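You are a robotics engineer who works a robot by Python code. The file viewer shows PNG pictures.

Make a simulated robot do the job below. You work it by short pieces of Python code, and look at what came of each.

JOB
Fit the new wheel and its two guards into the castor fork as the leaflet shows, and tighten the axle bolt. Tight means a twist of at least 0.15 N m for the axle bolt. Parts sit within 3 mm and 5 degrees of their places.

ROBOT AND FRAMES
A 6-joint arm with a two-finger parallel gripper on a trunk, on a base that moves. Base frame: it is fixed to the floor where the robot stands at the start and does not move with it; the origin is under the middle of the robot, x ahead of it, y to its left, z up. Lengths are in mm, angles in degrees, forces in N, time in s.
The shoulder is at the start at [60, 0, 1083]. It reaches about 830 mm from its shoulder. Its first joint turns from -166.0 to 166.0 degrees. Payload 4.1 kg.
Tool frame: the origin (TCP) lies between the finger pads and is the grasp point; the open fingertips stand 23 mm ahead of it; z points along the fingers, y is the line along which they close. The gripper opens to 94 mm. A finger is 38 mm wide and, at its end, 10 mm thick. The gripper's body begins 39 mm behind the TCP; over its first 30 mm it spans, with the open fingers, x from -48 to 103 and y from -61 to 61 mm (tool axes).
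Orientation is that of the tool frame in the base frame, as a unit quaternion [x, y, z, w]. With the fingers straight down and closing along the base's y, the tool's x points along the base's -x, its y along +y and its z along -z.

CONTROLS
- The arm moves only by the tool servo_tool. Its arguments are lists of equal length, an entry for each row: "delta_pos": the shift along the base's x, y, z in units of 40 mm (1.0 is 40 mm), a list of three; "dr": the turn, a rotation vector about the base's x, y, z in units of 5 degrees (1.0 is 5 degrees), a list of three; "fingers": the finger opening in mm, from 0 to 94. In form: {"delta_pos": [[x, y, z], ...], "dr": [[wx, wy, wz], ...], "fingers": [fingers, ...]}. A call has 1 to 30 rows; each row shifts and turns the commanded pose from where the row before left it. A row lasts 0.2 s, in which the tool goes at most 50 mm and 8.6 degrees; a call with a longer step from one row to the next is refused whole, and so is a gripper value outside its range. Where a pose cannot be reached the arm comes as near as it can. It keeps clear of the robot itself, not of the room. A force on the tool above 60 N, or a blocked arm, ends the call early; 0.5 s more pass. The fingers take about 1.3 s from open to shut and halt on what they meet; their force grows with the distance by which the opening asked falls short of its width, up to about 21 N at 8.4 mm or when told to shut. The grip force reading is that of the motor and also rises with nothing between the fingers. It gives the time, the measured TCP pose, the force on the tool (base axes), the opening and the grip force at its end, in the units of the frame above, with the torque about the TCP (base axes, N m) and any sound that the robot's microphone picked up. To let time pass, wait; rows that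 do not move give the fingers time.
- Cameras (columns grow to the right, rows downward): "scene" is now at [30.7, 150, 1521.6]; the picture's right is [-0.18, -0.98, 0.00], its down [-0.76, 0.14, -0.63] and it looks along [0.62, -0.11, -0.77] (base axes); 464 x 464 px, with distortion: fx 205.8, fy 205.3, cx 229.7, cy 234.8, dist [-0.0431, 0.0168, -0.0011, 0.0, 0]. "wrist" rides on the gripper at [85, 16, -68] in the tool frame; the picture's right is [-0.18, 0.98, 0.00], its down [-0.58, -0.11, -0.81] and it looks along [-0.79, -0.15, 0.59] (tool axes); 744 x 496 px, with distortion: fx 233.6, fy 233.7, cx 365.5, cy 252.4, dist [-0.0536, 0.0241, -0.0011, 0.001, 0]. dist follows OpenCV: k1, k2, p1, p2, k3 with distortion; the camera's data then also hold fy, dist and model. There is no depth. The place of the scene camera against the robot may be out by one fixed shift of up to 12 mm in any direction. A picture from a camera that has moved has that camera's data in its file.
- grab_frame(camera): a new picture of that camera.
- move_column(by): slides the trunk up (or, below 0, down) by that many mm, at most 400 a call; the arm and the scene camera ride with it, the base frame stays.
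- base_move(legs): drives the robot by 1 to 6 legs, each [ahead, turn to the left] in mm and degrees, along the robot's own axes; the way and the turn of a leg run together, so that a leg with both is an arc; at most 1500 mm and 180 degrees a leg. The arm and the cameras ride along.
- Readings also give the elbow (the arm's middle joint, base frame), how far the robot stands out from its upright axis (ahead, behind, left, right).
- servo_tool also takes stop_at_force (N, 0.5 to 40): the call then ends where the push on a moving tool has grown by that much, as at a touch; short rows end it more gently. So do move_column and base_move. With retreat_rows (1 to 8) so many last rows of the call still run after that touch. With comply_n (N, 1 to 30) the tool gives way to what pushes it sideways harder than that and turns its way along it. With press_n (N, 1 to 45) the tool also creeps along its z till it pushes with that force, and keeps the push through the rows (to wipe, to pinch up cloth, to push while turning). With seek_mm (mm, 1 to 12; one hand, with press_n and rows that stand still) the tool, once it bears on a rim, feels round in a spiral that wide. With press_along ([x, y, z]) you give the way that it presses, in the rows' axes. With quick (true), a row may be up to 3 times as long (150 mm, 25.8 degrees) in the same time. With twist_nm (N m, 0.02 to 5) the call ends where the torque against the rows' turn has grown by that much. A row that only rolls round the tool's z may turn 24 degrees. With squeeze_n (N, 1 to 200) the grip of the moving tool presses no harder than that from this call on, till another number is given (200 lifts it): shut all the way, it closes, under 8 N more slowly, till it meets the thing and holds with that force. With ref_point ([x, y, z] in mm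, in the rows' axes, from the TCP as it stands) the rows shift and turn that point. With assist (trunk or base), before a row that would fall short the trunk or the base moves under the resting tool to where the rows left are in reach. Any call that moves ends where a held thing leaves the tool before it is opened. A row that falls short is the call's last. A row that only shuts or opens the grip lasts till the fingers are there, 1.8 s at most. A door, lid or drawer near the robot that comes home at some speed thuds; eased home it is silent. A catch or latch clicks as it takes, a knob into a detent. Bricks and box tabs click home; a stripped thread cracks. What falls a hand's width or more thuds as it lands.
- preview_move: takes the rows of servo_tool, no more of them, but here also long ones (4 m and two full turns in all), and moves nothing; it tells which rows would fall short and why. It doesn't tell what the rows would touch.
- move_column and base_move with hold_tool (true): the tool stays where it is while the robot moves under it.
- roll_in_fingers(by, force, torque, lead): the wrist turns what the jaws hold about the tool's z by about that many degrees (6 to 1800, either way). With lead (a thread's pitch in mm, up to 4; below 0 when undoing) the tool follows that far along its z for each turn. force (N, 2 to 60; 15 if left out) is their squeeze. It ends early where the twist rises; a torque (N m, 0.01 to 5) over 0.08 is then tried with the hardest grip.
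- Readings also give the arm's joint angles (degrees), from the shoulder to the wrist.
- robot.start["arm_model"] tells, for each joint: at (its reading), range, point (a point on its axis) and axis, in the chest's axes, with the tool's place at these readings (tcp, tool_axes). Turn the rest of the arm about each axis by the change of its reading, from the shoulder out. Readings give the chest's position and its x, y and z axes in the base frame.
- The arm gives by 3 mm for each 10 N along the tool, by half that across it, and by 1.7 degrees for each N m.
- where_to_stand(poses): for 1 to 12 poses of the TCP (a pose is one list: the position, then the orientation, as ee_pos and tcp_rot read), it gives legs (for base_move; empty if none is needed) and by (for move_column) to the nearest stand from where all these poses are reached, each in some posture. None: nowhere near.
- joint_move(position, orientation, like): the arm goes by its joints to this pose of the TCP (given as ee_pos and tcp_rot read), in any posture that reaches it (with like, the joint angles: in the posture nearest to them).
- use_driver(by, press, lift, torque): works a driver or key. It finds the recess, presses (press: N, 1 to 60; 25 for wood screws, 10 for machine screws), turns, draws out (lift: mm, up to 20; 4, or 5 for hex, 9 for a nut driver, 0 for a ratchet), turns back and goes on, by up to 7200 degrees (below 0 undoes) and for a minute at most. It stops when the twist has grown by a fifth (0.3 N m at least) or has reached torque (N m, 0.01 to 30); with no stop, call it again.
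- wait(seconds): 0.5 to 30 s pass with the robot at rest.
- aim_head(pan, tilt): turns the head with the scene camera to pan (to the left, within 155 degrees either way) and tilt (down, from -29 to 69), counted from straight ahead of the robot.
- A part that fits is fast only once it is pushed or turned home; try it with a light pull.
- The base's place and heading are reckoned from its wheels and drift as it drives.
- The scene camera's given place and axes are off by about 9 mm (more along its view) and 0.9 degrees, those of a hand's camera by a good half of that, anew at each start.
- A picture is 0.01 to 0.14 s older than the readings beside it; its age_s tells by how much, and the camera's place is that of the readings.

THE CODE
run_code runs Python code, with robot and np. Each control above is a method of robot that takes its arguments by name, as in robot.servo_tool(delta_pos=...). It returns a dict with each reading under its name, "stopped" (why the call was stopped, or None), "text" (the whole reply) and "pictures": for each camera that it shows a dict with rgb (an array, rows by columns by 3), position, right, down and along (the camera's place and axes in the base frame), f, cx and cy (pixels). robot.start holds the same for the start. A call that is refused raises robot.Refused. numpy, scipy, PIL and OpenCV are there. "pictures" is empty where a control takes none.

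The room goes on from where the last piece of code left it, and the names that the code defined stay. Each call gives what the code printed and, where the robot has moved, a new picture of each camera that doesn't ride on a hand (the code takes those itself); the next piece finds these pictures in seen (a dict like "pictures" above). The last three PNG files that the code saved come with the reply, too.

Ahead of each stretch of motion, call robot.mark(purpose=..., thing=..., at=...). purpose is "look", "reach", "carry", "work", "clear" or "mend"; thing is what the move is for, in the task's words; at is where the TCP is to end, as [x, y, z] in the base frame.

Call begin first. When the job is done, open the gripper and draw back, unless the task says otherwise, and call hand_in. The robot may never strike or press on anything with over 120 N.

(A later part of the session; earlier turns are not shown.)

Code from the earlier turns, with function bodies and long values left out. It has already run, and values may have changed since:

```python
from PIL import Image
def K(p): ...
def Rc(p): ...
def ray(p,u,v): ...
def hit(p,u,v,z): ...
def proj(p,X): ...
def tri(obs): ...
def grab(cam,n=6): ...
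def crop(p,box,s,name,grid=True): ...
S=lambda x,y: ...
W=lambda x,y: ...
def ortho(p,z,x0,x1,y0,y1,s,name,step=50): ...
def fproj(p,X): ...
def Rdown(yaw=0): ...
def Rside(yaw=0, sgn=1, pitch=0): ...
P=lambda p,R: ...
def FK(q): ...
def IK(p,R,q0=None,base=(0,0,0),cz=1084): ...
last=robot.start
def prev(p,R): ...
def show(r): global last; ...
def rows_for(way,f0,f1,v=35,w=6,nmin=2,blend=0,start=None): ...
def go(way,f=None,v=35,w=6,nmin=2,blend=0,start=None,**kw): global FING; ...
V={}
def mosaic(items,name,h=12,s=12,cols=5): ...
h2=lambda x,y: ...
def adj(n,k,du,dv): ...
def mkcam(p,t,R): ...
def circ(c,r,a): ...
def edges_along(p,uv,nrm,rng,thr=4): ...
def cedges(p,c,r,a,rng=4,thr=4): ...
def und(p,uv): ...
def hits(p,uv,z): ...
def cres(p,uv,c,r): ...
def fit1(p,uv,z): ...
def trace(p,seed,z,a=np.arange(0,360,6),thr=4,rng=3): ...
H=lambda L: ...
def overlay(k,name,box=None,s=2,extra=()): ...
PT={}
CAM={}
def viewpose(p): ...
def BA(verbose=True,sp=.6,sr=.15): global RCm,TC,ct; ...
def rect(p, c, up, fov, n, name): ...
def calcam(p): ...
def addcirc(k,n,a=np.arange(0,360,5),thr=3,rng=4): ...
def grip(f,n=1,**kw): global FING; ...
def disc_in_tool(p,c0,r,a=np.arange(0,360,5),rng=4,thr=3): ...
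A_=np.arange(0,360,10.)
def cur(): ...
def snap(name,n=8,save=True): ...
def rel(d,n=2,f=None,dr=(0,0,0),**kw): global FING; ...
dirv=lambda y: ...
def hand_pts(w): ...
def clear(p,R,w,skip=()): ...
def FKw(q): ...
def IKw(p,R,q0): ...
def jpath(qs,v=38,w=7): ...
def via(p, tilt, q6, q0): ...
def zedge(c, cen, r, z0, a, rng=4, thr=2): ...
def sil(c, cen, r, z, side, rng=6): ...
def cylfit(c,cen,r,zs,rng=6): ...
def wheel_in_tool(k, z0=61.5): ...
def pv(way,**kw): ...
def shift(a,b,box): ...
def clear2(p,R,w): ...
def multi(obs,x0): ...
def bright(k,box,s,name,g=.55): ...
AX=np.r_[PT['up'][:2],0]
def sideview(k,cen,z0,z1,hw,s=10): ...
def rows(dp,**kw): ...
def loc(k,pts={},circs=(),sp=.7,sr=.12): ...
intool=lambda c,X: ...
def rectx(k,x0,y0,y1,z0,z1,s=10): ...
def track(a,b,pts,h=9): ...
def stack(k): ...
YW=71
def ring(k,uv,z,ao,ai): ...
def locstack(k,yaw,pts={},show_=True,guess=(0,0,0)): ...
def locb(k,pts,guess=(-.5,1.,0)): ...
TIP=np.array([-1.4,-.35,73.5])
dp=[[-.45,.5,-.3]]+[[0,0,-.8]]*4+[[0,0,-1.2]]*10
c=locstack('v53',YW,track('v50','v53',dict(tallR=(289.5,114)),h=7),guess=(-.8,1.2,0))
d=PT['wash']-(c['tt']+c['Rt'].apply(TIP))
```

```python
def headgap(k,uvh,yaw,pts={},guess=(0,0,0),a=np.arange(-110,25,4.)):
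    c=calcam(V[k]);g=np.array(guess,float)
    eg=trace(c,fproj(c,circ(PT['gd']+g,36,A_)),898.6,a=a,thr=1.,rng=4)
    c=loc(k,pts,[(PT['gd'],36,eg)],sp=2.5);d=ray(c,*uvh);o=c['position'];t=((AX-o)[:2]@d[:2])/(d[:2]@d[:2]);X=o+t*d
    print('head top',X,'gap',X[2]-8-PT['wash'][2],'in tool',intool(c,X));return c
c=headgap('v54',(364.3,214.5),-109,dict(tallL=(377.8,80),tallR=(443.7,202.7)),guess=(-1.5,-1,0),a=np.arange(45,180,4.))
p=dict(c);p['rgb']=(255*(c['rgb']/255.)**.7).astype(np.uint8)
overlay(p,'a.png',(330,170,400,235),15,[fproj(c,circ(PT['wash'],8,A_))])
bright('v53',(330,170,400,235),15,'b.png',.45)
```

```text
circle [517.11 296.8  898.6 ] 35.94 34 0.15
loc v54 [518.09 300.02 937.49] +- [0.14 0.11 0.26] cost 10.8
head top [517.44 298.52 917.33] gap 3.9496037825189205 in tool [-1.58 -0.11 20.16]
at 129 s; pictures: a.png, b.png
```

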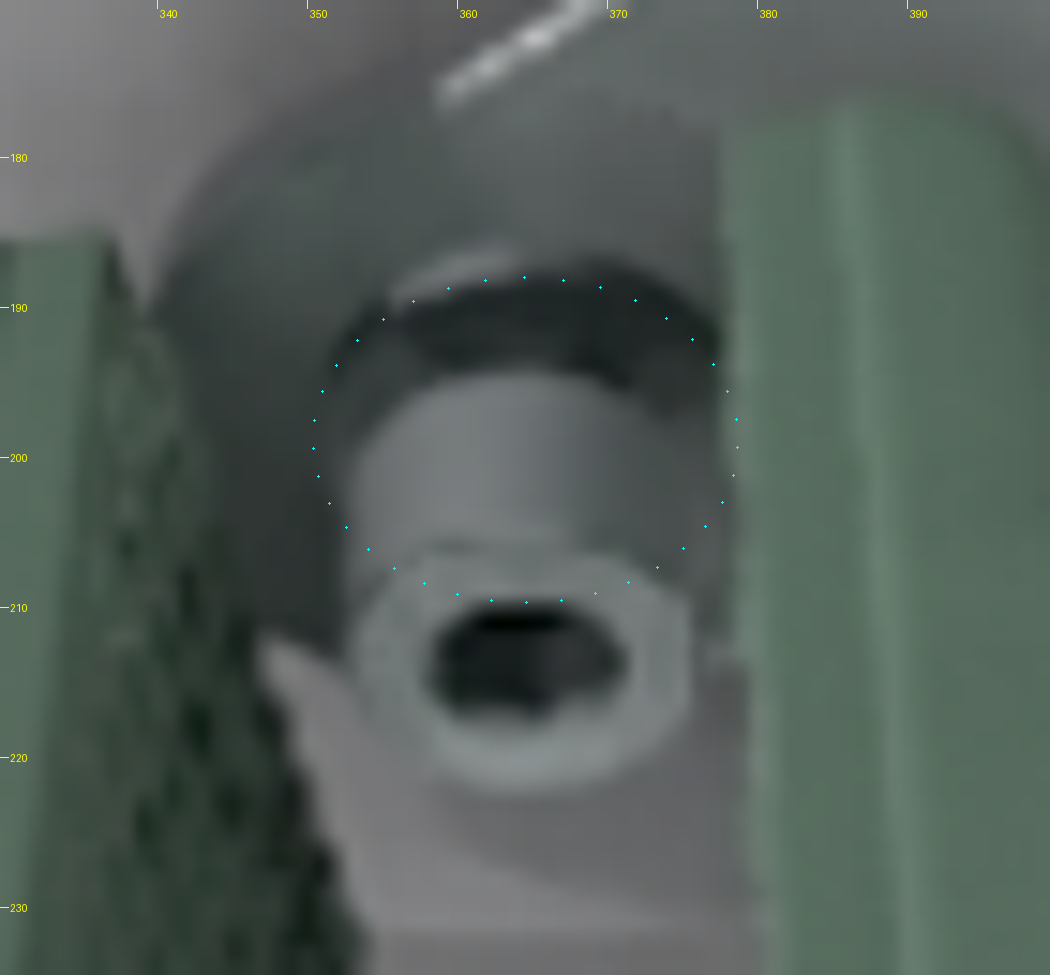

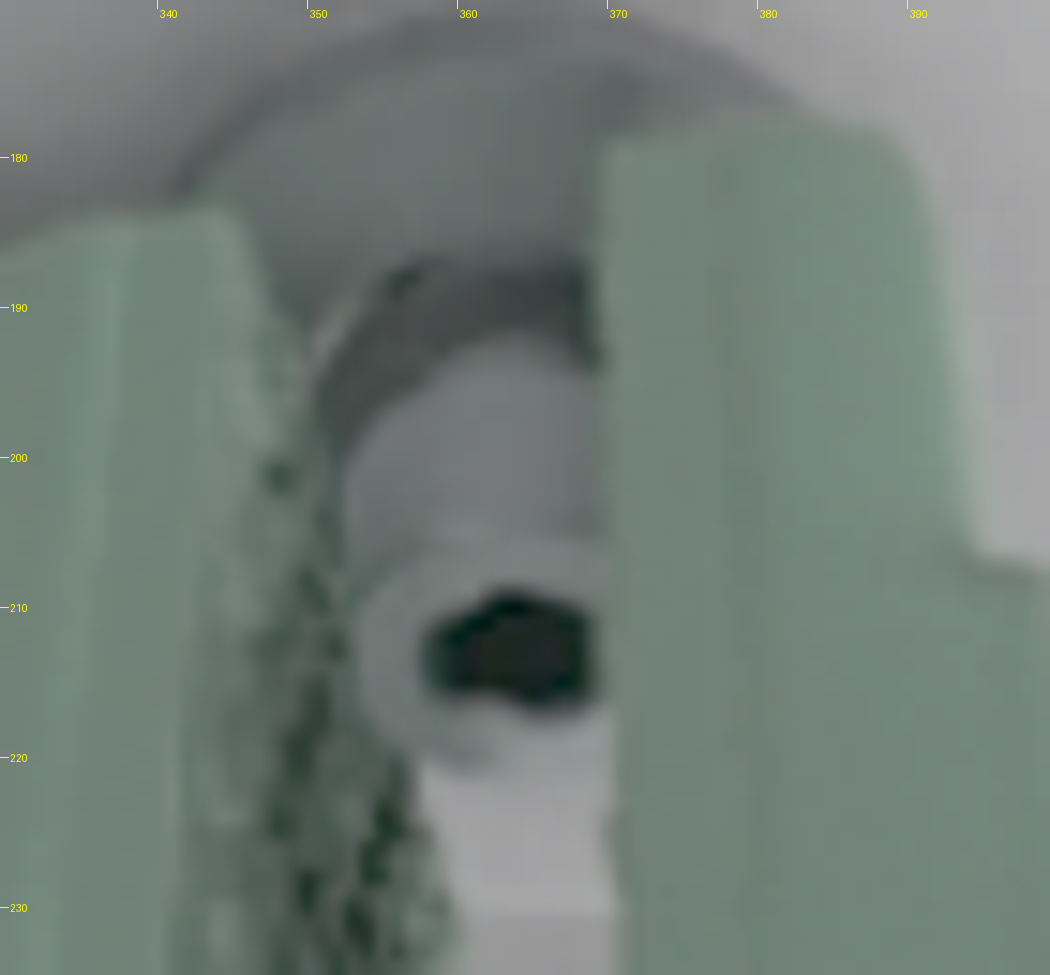

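```python
rel([0,0,-1.0],n=1,f=19)
show(robot.roll_in_fingers(by=720,force=15,lead=1.25));FING=last['grip_width']
snap('v55',n=16,save=False);print(cur()[0],(cur()[1]*Rdown(0).inv()).as_rotvec(degrees=True))
bright('v55',(330,170,400,235),15,'a.png',.7)
```

```text
t 129.4 stop: None pos [515.4, 300.2, 936.9] rot [0.816, 0.578, -0.003, 0.001] F [0.3, 1.0, -0.2] M [-0.02, 0.01, -0.02] w 19.0 gf 0.1 q [-33.3, 45.4, 0.0, 79.4, -0.2, 55.4, 142.8] chest [-0.5, -0.1, 1084.5]
   > joints allow a turn about the tool's z of: [30.0, -310.0]
t 160.0 stop: None pos [515.0, 299.7, 932.8] rot [0.818, 0.575, -0.008, 0.002] F [0.6, 0.4, 0.2] M [0.0, 0.01, 0.01] w 20.0 gf 0.1 q [-33.4, 46.2, 0.0, 78.7, -0.4, 55.9, 143.5] chest [-0.5, -0.1, 1084.5]
   > mean force: [0.14, -0.01, -1.31]
   > fingers rolled: 720.0
   > strokes: 5
[514.98 300.06 932.91] [  -0.91   -0.27 -109.83]
at 160 s; pictures: scene, a.png
```

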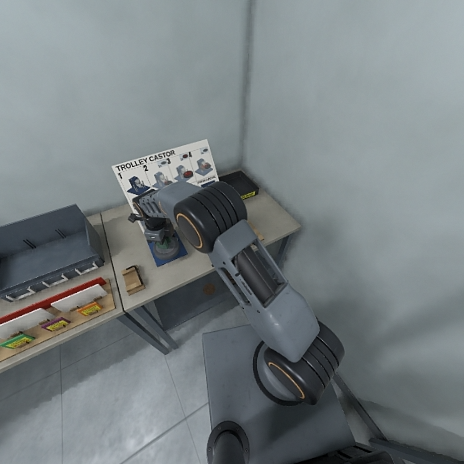

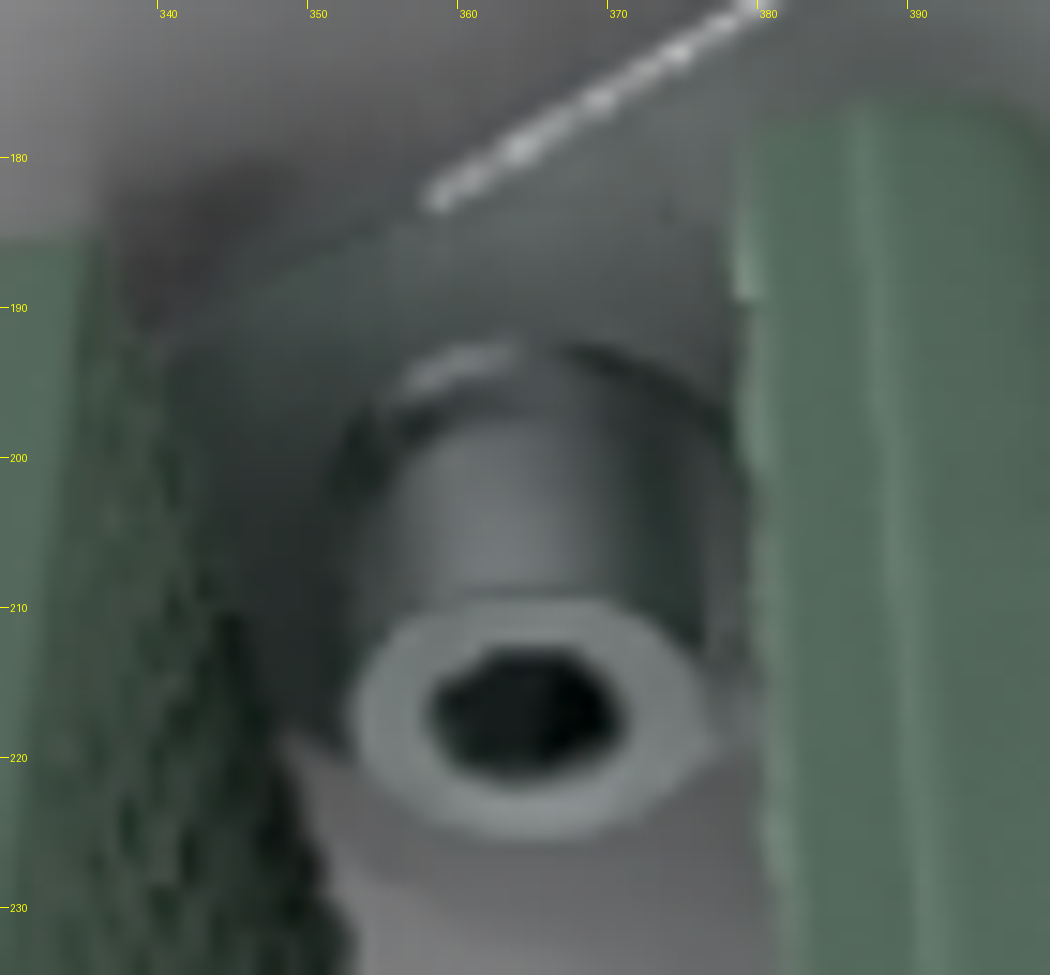

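```python
show(robot.servo_tool(delta_pos=[[0,0,.8/40]],dr=[[.8/5,.2/5,0]],fingers=[20],ref_point=[0,0,-20]))
show(robot.roll_in_fingers(by=900,force=20,torque=0.3,lead=1.25));FING=last['grip_width']
snap('v56',n=16,save=False);print(cur()[0],(cur()[1]*Rdown(0).inv()).as_rotvec(degrees=True))
bright('v56',(330,170,400,235),15,'a.png',.7)
```

```text
t 160.6 stop: None pos [514.3, 299.6, 933.7] rot [0.818, 0.575, -0.002, -0.001] F [-0.4, -0.6, 0.0] M [0.0, 0.0, 0.04] w 20.0 gf 0.2 q [-33.3, 45.8, 0.0, 79.2, 0.3, 55.3, 143.0] chest [-0.6, -0.1, 1084.5]
   > joints allow a turn about the tool's z of: [30.0, -310.0]
t 185.0 stop: it turns too hard, or the strokes slip, at about 0.20 N m pos [514.4, 299.3, 933.3] rot [-0.475, 0.88, 0.002, 0.0] F [-0.2, -0.6, -0.7] M [-0.01, -0.01, 0.03] w 18.6 gf 0.0 q [-33.2, 45.7, 0.0, 79.4, 0.4, 54.9, -23.7] chest [-0.6, -0.2, 1084.5]
   > mean force: [0.03, -0.06, 0.12]
   > fingers rolled: 243.0
   > strokes: 5
   > stopped: it turns too hard, or the strokes slip, at about 0.20 N m
[514.73 298.82 934.11] [ 0.34  0.01 56.62]
at 185 s; pictures: scene, a.png
```

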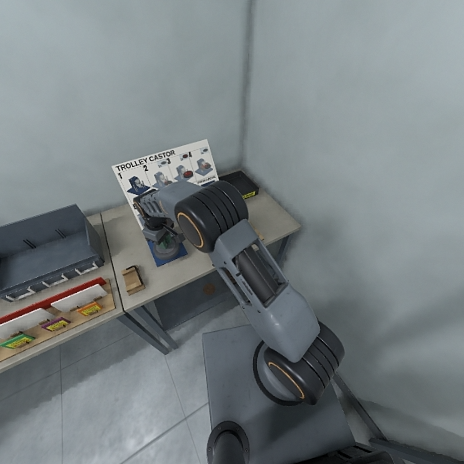

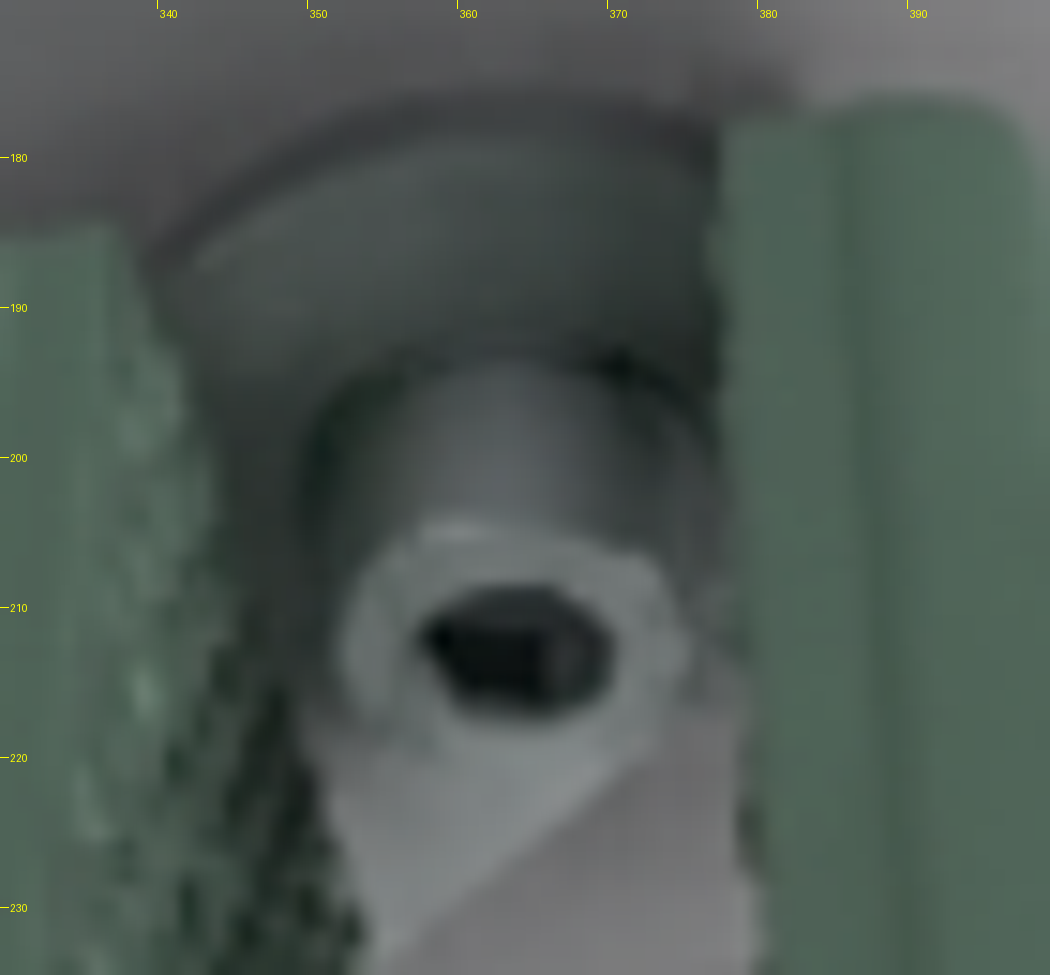

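```python
rel([0,0,-1.8],n=1,f=19)
r=grip(0,squeeze_n=200);M=[r['moment'][2]]
for a in(8,4,4,4,4,4):
    r=robot.servo_tool(delta_pos=[[0,0,0]]*2,dr=[[0,0,-a/10]]*2,fingers=[0,0]);M.append(r['moment'][2]);print(r['moment'],r['ft_force'],r['stopped'],r['grip_width'])
show(r);snap('v57',n=8,save=False);bright('v57',(330,170,400,235),15,'a.png',.55)
```

```text
t 185.5 stop: None pos [515.4, 299.0, 932.7] rot [-0.475, 0.88, 0.002, 0.0] F [0.4, -0.6, 0.4] M [0.01, -0.01, -0.01] w 18.6 gf 0.1 q [-33.2, 45.8, 0.0, 79.4, 0.4, 54.8, -23.7] chest [-0.6, -0.2, 1084.5]
   > joints allow a turn about the tool's z of: [190.0, -140.0]
t 186.3 stop: None pos [515.7, 298.9, 932.4] rot [-0.475, 0.88, 0.002, 0.0] F [0.7, -0.4, 0.3] M [0.01, 0.0, 0.0] w 12.5 gf 21.0 q [-33.2, 45.9, 0.0, 79.4, 0.4, 54.8, -23.7] chest [-0.5, -0.2, 1084.5]
   > mean force: [0.31, -0.25, 0.11]
   > joints allow a turn about the tool's z of: [190.0, -140.0]
[0.02, -0.01, 0.1] [-0.7, -0.5, 0.2] None 12.2
[0.01, -0.05, 0.13] [3.0, -0.4, 0.7] None 12.4
[-0.01, -0.02, 0.05] [1.3, -1.6, -0.3] None 12.4
[-0.07, -0.05, 0.06] [1.7, -1.5, 0.6] None 12.5
[-0.02, 0.02, 0.08] [0.8, -0.8, 0.0] None 12.4
[-0.04, -0.02, 0.03] [1.5, -0.1, 0.0] None 12.4
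t 190.2 stop: None pos [515.7, 299.1, 931.9] rot [-0.25, 0.968, 0.002, -0.001] F [1.5, -0.1, 0.0] M [-0.04, -0.02, 0.03] w 12.4 gf 21.0 q [-33.2, 45.9, 0.0, 79.3, 0.4, 54.9, 4.0] chest [-0.6, -0.3, 1084.5]
   > joints allow a turn about the tool's z of: [160.0, -170.0]
at 190 s; pictures: scene, a.png
```

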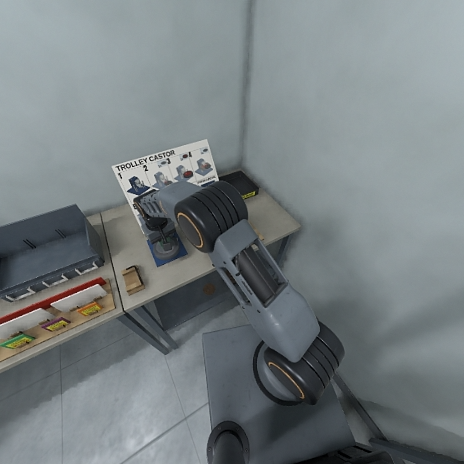

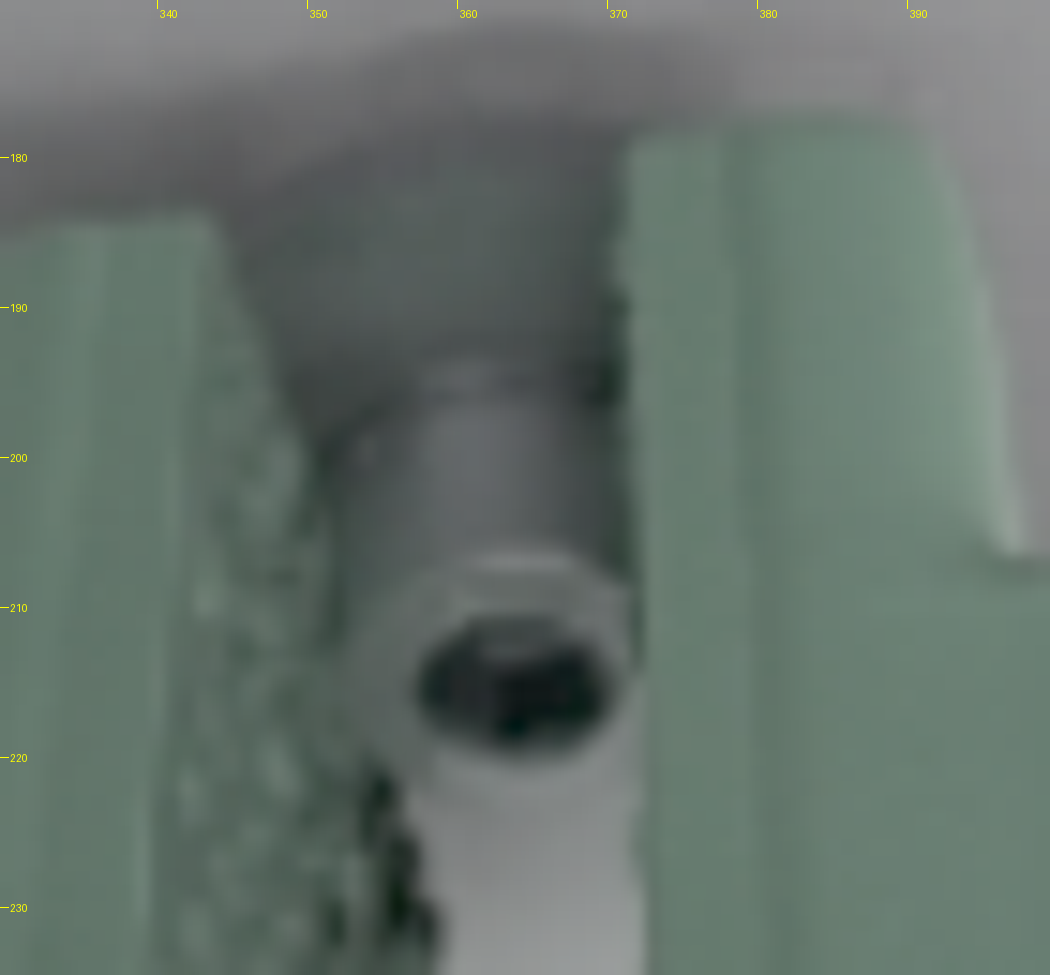

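```python
r=show(robot.servo_tool(delta_pos=[[0,0,0]]*6,dr=[[0,0,-1.2]]*6,fingers=[0]*6,twist_nm=0.17))
snap('v58',n=16,save=False);bright('v58',(330,170,400,235),15,'a.png',.55)
```

```text
t 191.8 stop: None pos [516.9, 298.6, 931.9] rot [0.063, 0.998, 0.0, 0.002] F [2.1, -3.9, 0.1] M [-0.05, -0.03, 0.1] w 12.3 gf 20.7 q [-33.3, 45.8, 0.0, 79.6, -0.1, 54.4, 40.6] chest [-0.4, -0.5, 1084.5]
   > joints allow a turn about the tool's z of: [130.0, -210.0]
at 192 s; pictures: scene, a.png
```

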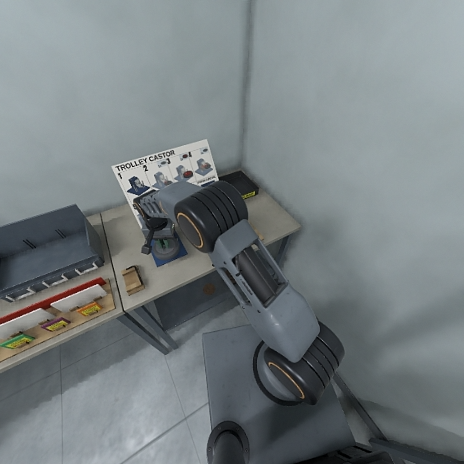

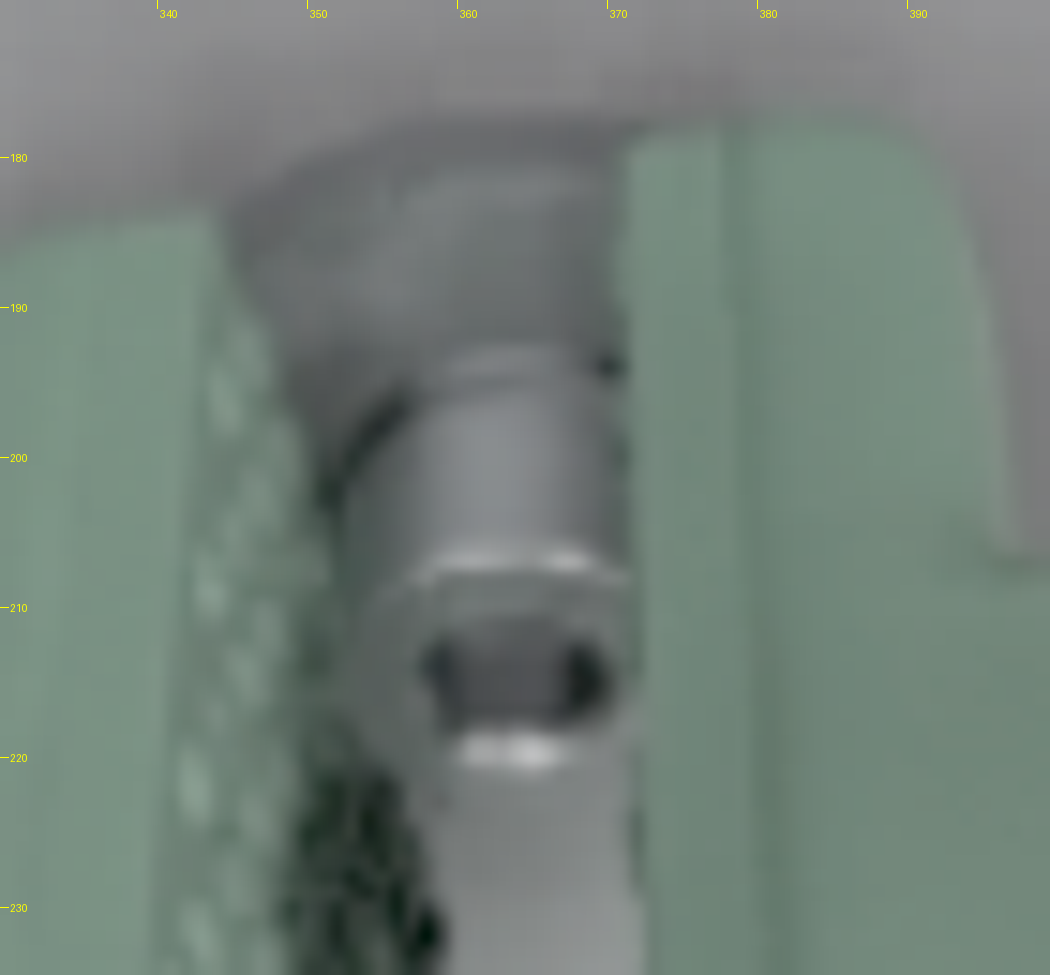

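```python
rel([.3,-.6,0],n=2,f=19)
r=grip(0)
r=show(robot.servo_tool(delta_pos=[[0,0,0]]*6,dr=[[0,0,-3.2]]*6,fingers=[0]*6,twist_nm=0.17))
snap('v59',n=16,save=False);bright('v59',(330,170,400,235),15,'a.png',.55)
```

```text
t 193.0 stop: None pos [517.5, 300.2, 932.2] rot [0.063, 0.998, 0.0, 0.002] F [-1.0, 0.3, 0.6] M [0.04, 0.01, 0.0] w 18.9 gf 0.1 q [-33.3, 45.8, 0.0, 79.6, -0.1, 54.5, 40.7] chest [-0.6, -0.2, 1084.5]
   > joints allow a turn about the tool's z of: [130.0, -210.0]
t 194.0 stop: None pos [515.7, 297.5, 930.8] rot [0.064, 0.998, 0.003, 0.002] F [-1.1, -2.7, -0.1] M [-0.08, 0.01, 0.01] w 11.8 gf 21.2 q [-33.2, 45.6, 0.0, 80.0, 0.3, 54.0, 40.3] chest [-0.6, -0.4, 1084.5]
   > mean force: [-0.24, -0.88, -0.08]
   > joints allow a turn about the tool's z of: [130.0, -210.0]
t 196.5 stop: None pos [514.2, 298.6, 932.1] rot [0.786, 0.618, 0.0, 0.002] F [-3.2, -0.3, -0.2] M [0.01, 0.09, 0.08] w 12.0 gf 20.9 q [-33.3, 45.8, 0.0, 79.6, -0.3, 54.6, 137.1] chest [-0.9, -0.2, 1084.5]
   > joints allow a turn about the tool's z of: [30.0, -310.0]
at 196 s; pictures: scene, a.png
```

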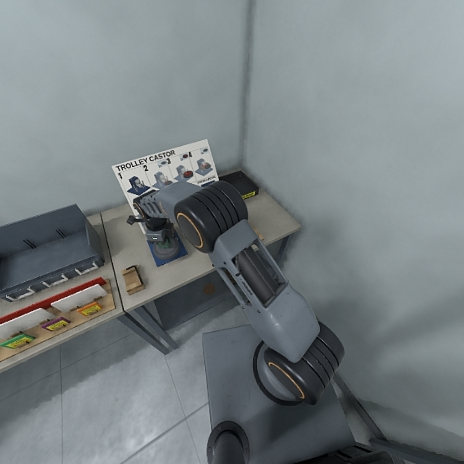

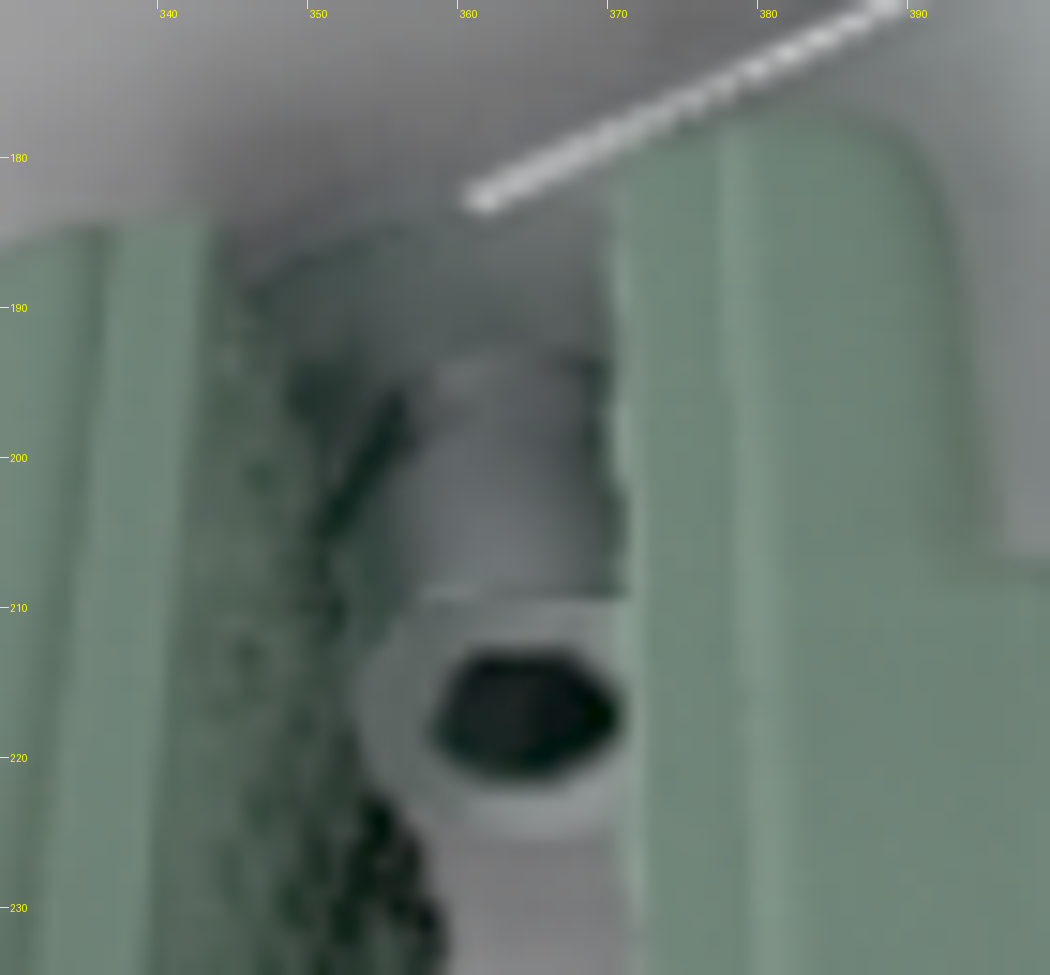

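```python
robot.mark(purpose='clear',thing='axle bolt',at=[515,299,960])
grip(26);snap('v60',n=40)
ims=[np.array(crop(V['v7'],(530,20,690,220),5,'t.png')),np.array(crop(V['v60'],(90,0,200,200),5,'t.png'))]
Image.fromarray((255*(np.hstack(ims)/255.)**.6).astype(np.uint8)).save('a.png')
bright('v60',(335,180,395,235),18,'b.png',.7)
```

```text
t 197.2 stop: None pos [515.9, 299.6, 933.0] rot [0.784, 0.621, 0.0, 0.001] F [0.7, 0.3, 0.1] M [0.03, 0.02, 0.0] w 25.7 gf 0.0 q [-33.3, 45.9, 0.0, 79.4, -0.3, 54.7, 136.7] chest [-0.6, -0.2, 1084.5]
   > mean force: [-1.47, 0.1, -0.18]
   > joints allow a turn about the tool's z of: [30.0, -310.0]
at 197 s; pictures: scene, t.png, a.png, b.png
```

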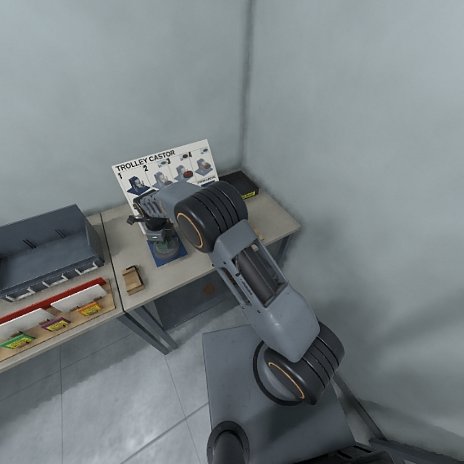

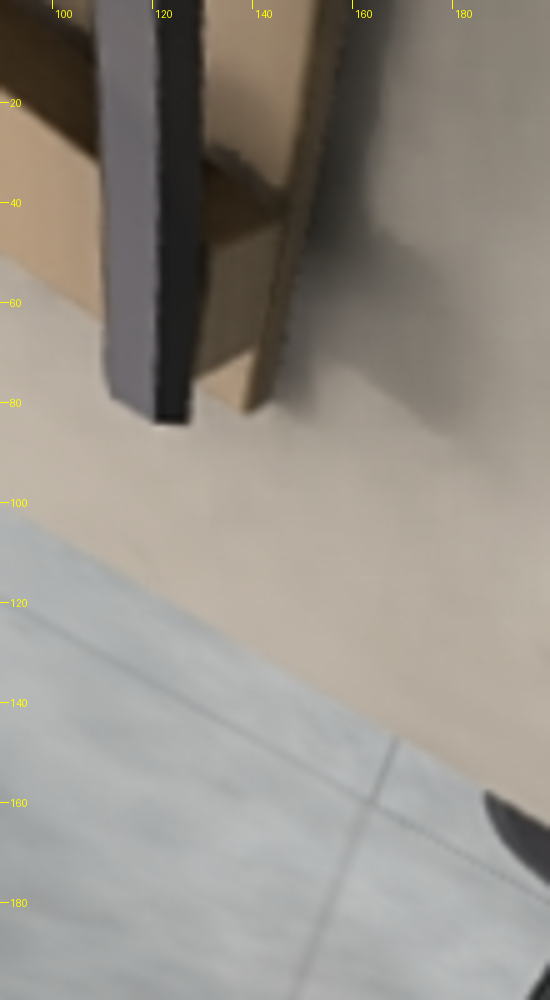

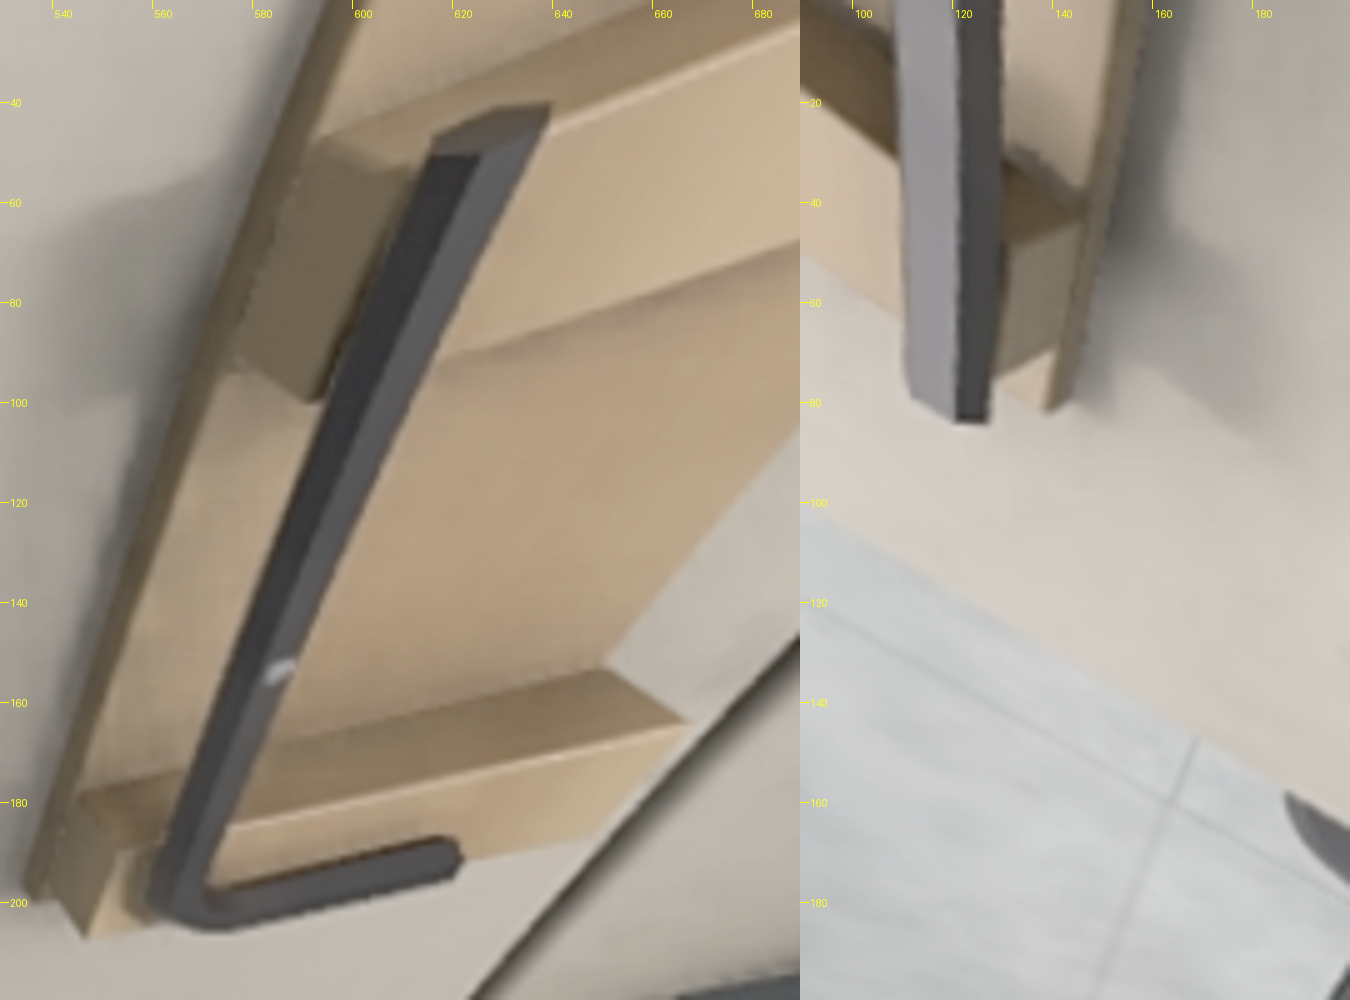

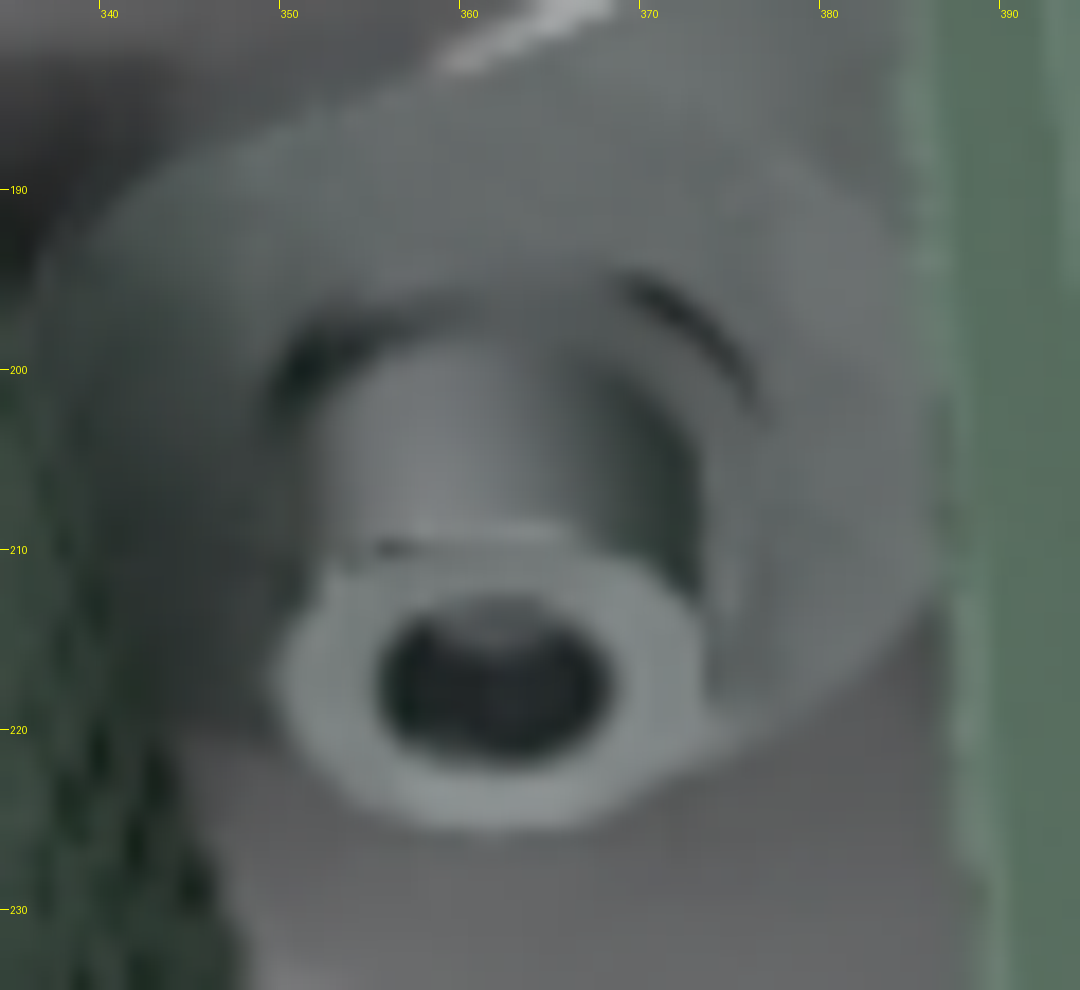

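```python
mosaic([(V['v6'],550.5,63),(V['v26'],565,17),(V['v42'],533,175.5),(V['v50'],512,136),(V['v6'],562,177),(V['v26'],603,151),(V['v5'],712,122),(V['v42'],465,242),(V['v50'],455,205),(V['v6'],532,143.5),(V['v26'],555,118),(V['v42'],486,208),(V['v5'],703.5,74.5),(V['v54'],132,21),(V['v50'],472,170)],'a.png',h=14,s=10)
c=headgap('v60',(362,217.4),-103,guess=(-1.5,-1,0),a=np.arange(45,180,4.))
ims=[]
for k,uv in(('v56',(363.7,213)),('v57',(363.8,215.4)),('v58',(364,215.4)),('v59',(364.3,217.3)),('v60',(362,217.4)),('v55',(364.5,217.2))):
    cc=calcam(V[k]);X=hit(cc,*uv,913.5);cc['rgb']=(255*(cc['rgb']/255.)**.5).astype(np.uint8);ims.append(np.array(ortho(cc,913.5,X[0]-7,X[0]+7,X[1]-7,X[1]+7,30,'t.png',step=1000))[:420,:420])
Image.fromarray(np.vstack([np.hstack(ims[:3]),np.hstack(ims[3:])])).save('b.png')
```

```text
circle [515.4  295.69 898.6 ] 36.21 32 0.21
loc v60 [519.01 299.91 931.79] +- [0.24 0.23 0.54] cost 5.2
head top [517.33 298.55 913.43] gap 0.04354773541956547 in tool [-1.7  -1.37 18.36]
at 197 s; pictures: a.png, t.png, b.png
```

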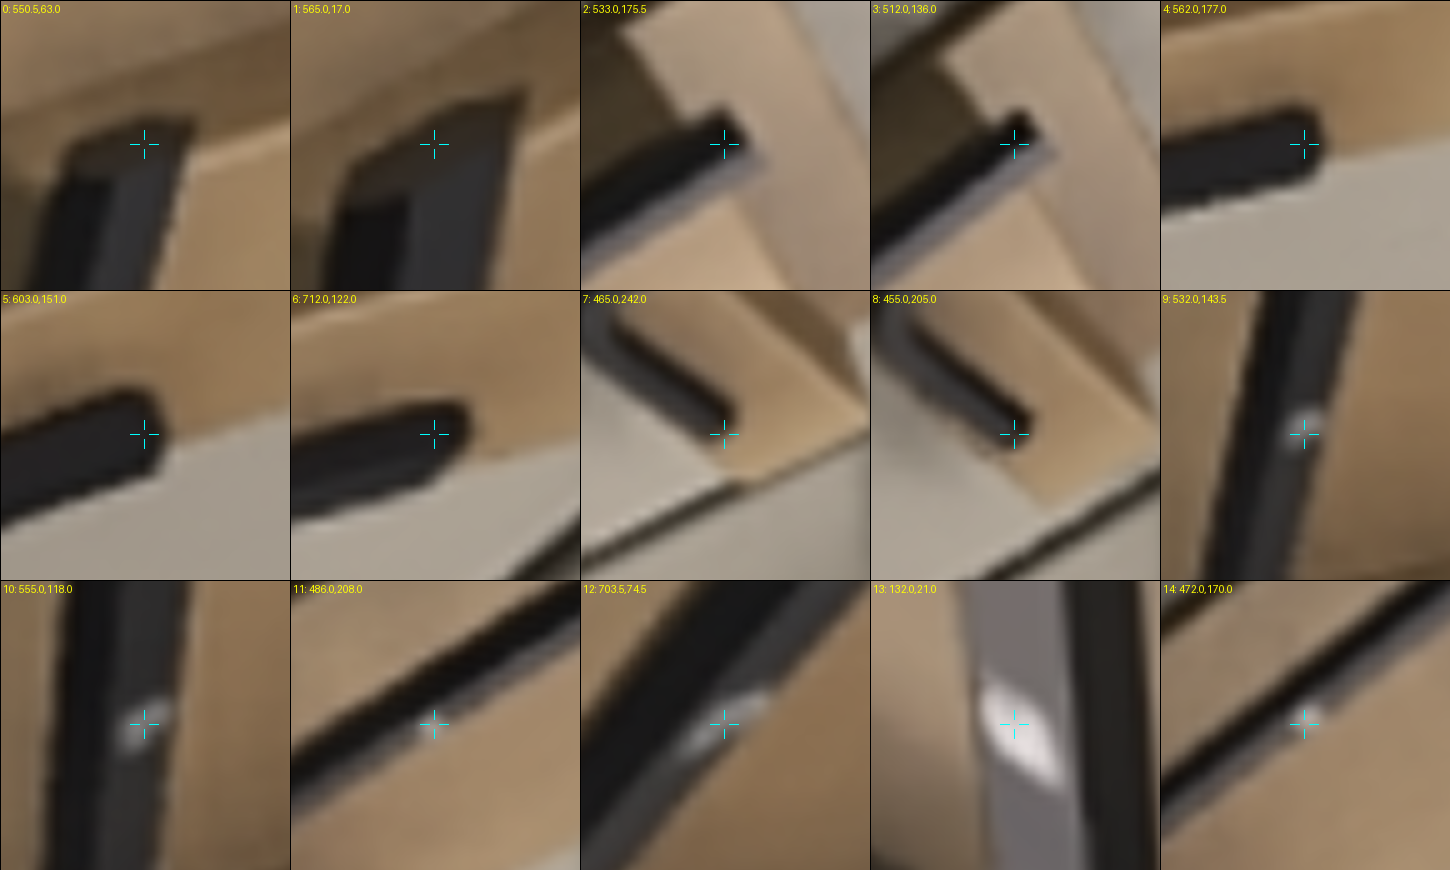

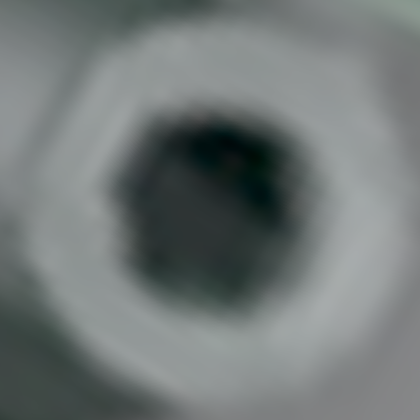

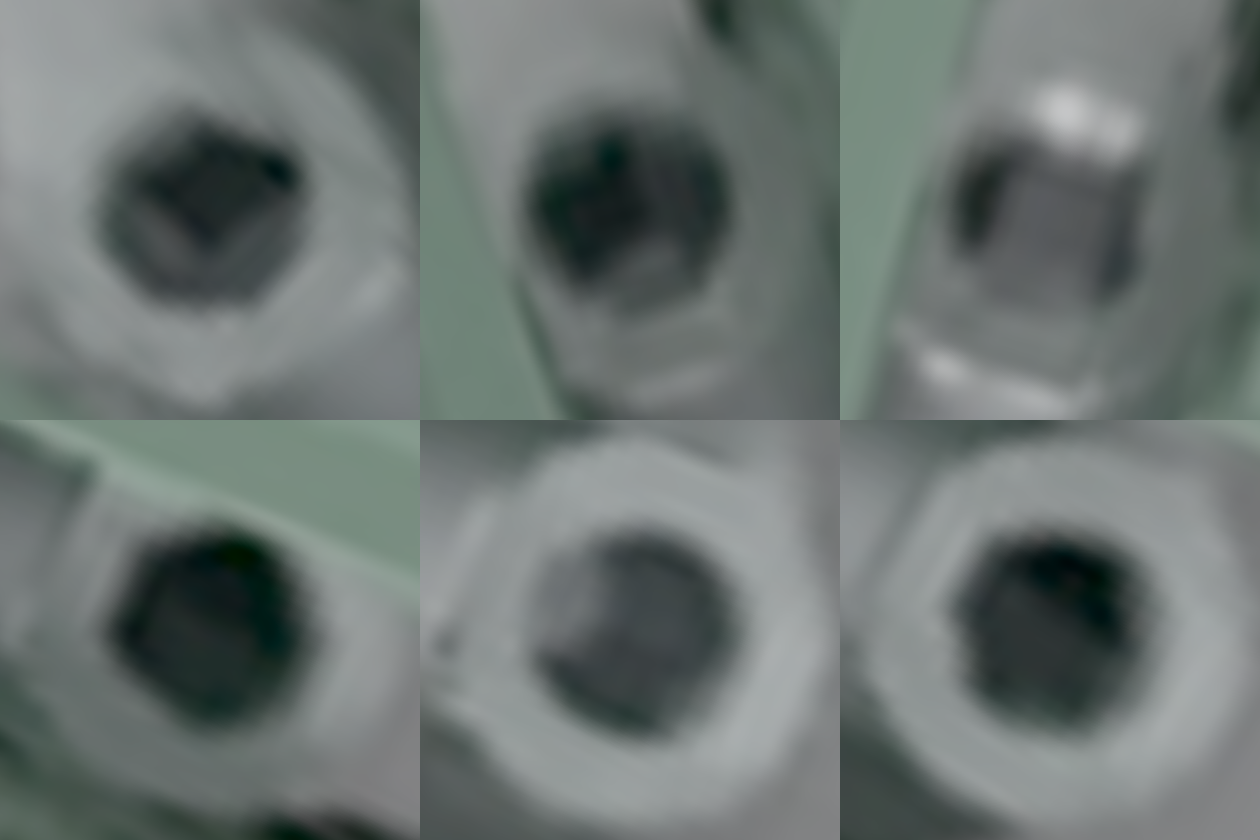

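```python
import inspect
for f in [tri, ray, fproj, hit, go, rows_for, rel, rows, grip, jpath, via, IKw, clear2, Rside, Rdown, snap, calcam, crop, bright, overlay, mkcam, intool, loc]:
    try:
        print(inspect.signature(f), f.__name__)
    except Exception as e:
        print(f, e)
print(list(CAM.keys()))
print(list(V.keys()))
print(PT)
print(cur())
```

```text
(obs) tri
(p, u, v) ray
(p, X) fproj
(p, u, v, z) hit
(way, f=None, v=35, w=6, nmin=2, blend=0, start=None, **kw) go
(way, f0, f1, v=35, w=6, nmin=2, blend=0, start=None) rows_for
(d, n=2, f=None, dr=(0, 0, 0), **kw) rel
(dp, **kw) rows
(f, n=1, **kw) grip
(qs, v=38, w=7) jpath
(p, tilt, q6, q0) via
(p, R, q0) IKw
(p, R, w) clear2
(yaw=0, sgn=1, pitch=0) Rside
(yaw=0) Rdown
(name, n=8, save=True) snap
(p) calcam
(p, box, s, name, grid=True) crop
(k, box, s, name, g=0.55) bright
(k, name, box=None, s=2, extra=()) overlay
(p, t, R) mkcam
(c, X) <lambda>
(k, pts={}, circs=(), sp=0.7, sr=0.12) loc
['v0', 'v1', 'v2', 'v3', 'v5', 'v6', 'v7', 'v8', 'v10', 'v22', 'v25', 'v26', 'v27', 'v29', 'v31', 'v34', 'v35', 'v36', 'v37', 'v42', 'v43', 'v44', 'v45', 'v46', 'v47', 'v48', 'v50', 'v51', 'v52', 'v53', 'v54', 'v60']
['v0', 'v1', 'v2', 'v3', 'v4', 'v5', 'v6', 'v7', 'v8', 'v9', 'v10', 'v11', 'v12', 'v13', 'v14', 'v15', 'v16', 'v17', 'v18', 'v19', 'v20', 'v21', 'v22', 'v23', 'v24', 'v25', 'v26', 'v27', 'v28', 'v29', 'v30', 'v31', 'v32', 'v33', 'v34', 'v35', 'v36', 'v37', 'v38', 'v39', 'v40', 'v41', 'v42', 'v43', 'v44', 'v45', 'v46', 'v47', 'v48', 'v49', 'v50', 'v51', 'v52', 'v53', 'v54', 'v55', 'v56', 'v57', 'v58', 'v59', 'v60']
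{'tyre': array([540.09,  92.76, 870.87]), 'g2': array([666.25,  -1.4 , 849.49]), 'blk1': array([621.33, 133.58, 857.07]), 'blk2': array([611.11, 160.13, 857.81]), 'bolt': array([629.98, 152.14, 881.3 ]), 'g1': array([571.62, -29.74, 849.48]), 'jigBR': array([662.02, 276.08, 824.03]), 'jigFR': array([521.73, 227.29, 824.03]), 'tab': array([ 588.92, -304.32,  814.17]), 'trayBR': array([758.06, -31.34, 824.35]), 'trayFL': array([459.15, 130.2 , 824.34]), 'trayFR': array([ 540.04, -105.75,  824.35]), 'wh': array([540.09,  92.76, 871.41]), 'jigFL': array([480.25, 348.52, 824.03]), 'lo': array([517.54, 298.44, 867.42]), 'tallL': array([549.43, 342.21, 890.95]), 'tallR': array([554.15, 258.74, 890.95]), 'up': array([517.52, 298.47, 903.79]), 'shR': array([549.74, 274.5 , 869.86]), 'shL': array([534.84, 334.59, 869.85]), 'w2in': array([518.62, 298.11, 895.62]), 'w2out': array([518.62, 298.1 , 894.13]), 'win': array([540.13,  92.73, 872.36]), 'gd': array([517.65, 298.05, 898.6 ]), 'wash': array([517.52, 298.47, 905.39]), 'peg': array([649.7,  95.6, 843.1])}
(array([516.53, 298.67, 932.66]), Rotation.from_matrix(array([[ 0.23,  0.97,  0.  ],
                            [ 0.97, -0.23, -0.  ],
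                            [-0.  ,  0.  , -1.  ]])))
at 197 s; pictures: none, as the robot has not moved
```

```python
OB={'E':dict(v7=(627.7,45.2),v6=(549,63),v26=(564.5,17.5),v42=(535,174.5),v50=(513.5,135)),
'tip':dict(v7=(620,191),v6=(562,177),v26=(603,151),v5=(712,122),v42=(465,241),v50=(455.5,204.5)),
'mark':dict(v7=(585.5,153.7),v6=(532,143),v26=(555,118),v42=(485.7,208),v5=(703.5,74.5),v54=(132.7,21.7),v50=(472,169.6))}
KP={}
for n,o in OB.items():
    X,res=tri([(CAM[k],*uv) for k,uv in o.items()]);KP[n]=X;print(n,X,dict(zip(o,res)))
bright('v7',(520,0,744,230),5,'a.png',.7)
bright('v42',(420,130,590,290),6,'b.png',.7)
snap('v61')
```

```text
E [403.58 394.41 839.89] {'v7': array([-2.3,  2.4]), 'v6': array([ 0.7, -0.2]), 'v26': array([ 1.8, -0.5]), 'v42': array([-0.5, -0.3]), 'v50': array([ 0.7, -0.7])}
tip [475.1  457.92 841.49] {'v7': array([-2.1,  0.6]), 'v6': array([ 0.9, -0.3]), 'v26': array([ 0.4, -0.6]), 'v5': array([0.1, 1. ]), 'v42': array([-0.1, -0.4]), 'v50': array([0.3, 0. ])}
mark [447.26 411.61 843.86] {'v7': array([-1.4,  0.8]), 'v6': array([ 0.3, -0.3]), 'v26': array([0.4, 0.1]), 'v42': array([-0.2,  0.1]), 'v5': array([ 0.6, -0.1]), 'v54': array([-0.7, -0.7]), 'v50': array([ 0.3, -0.5])}
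at 197 s; pictures: a.png, b.png, v61.png
```

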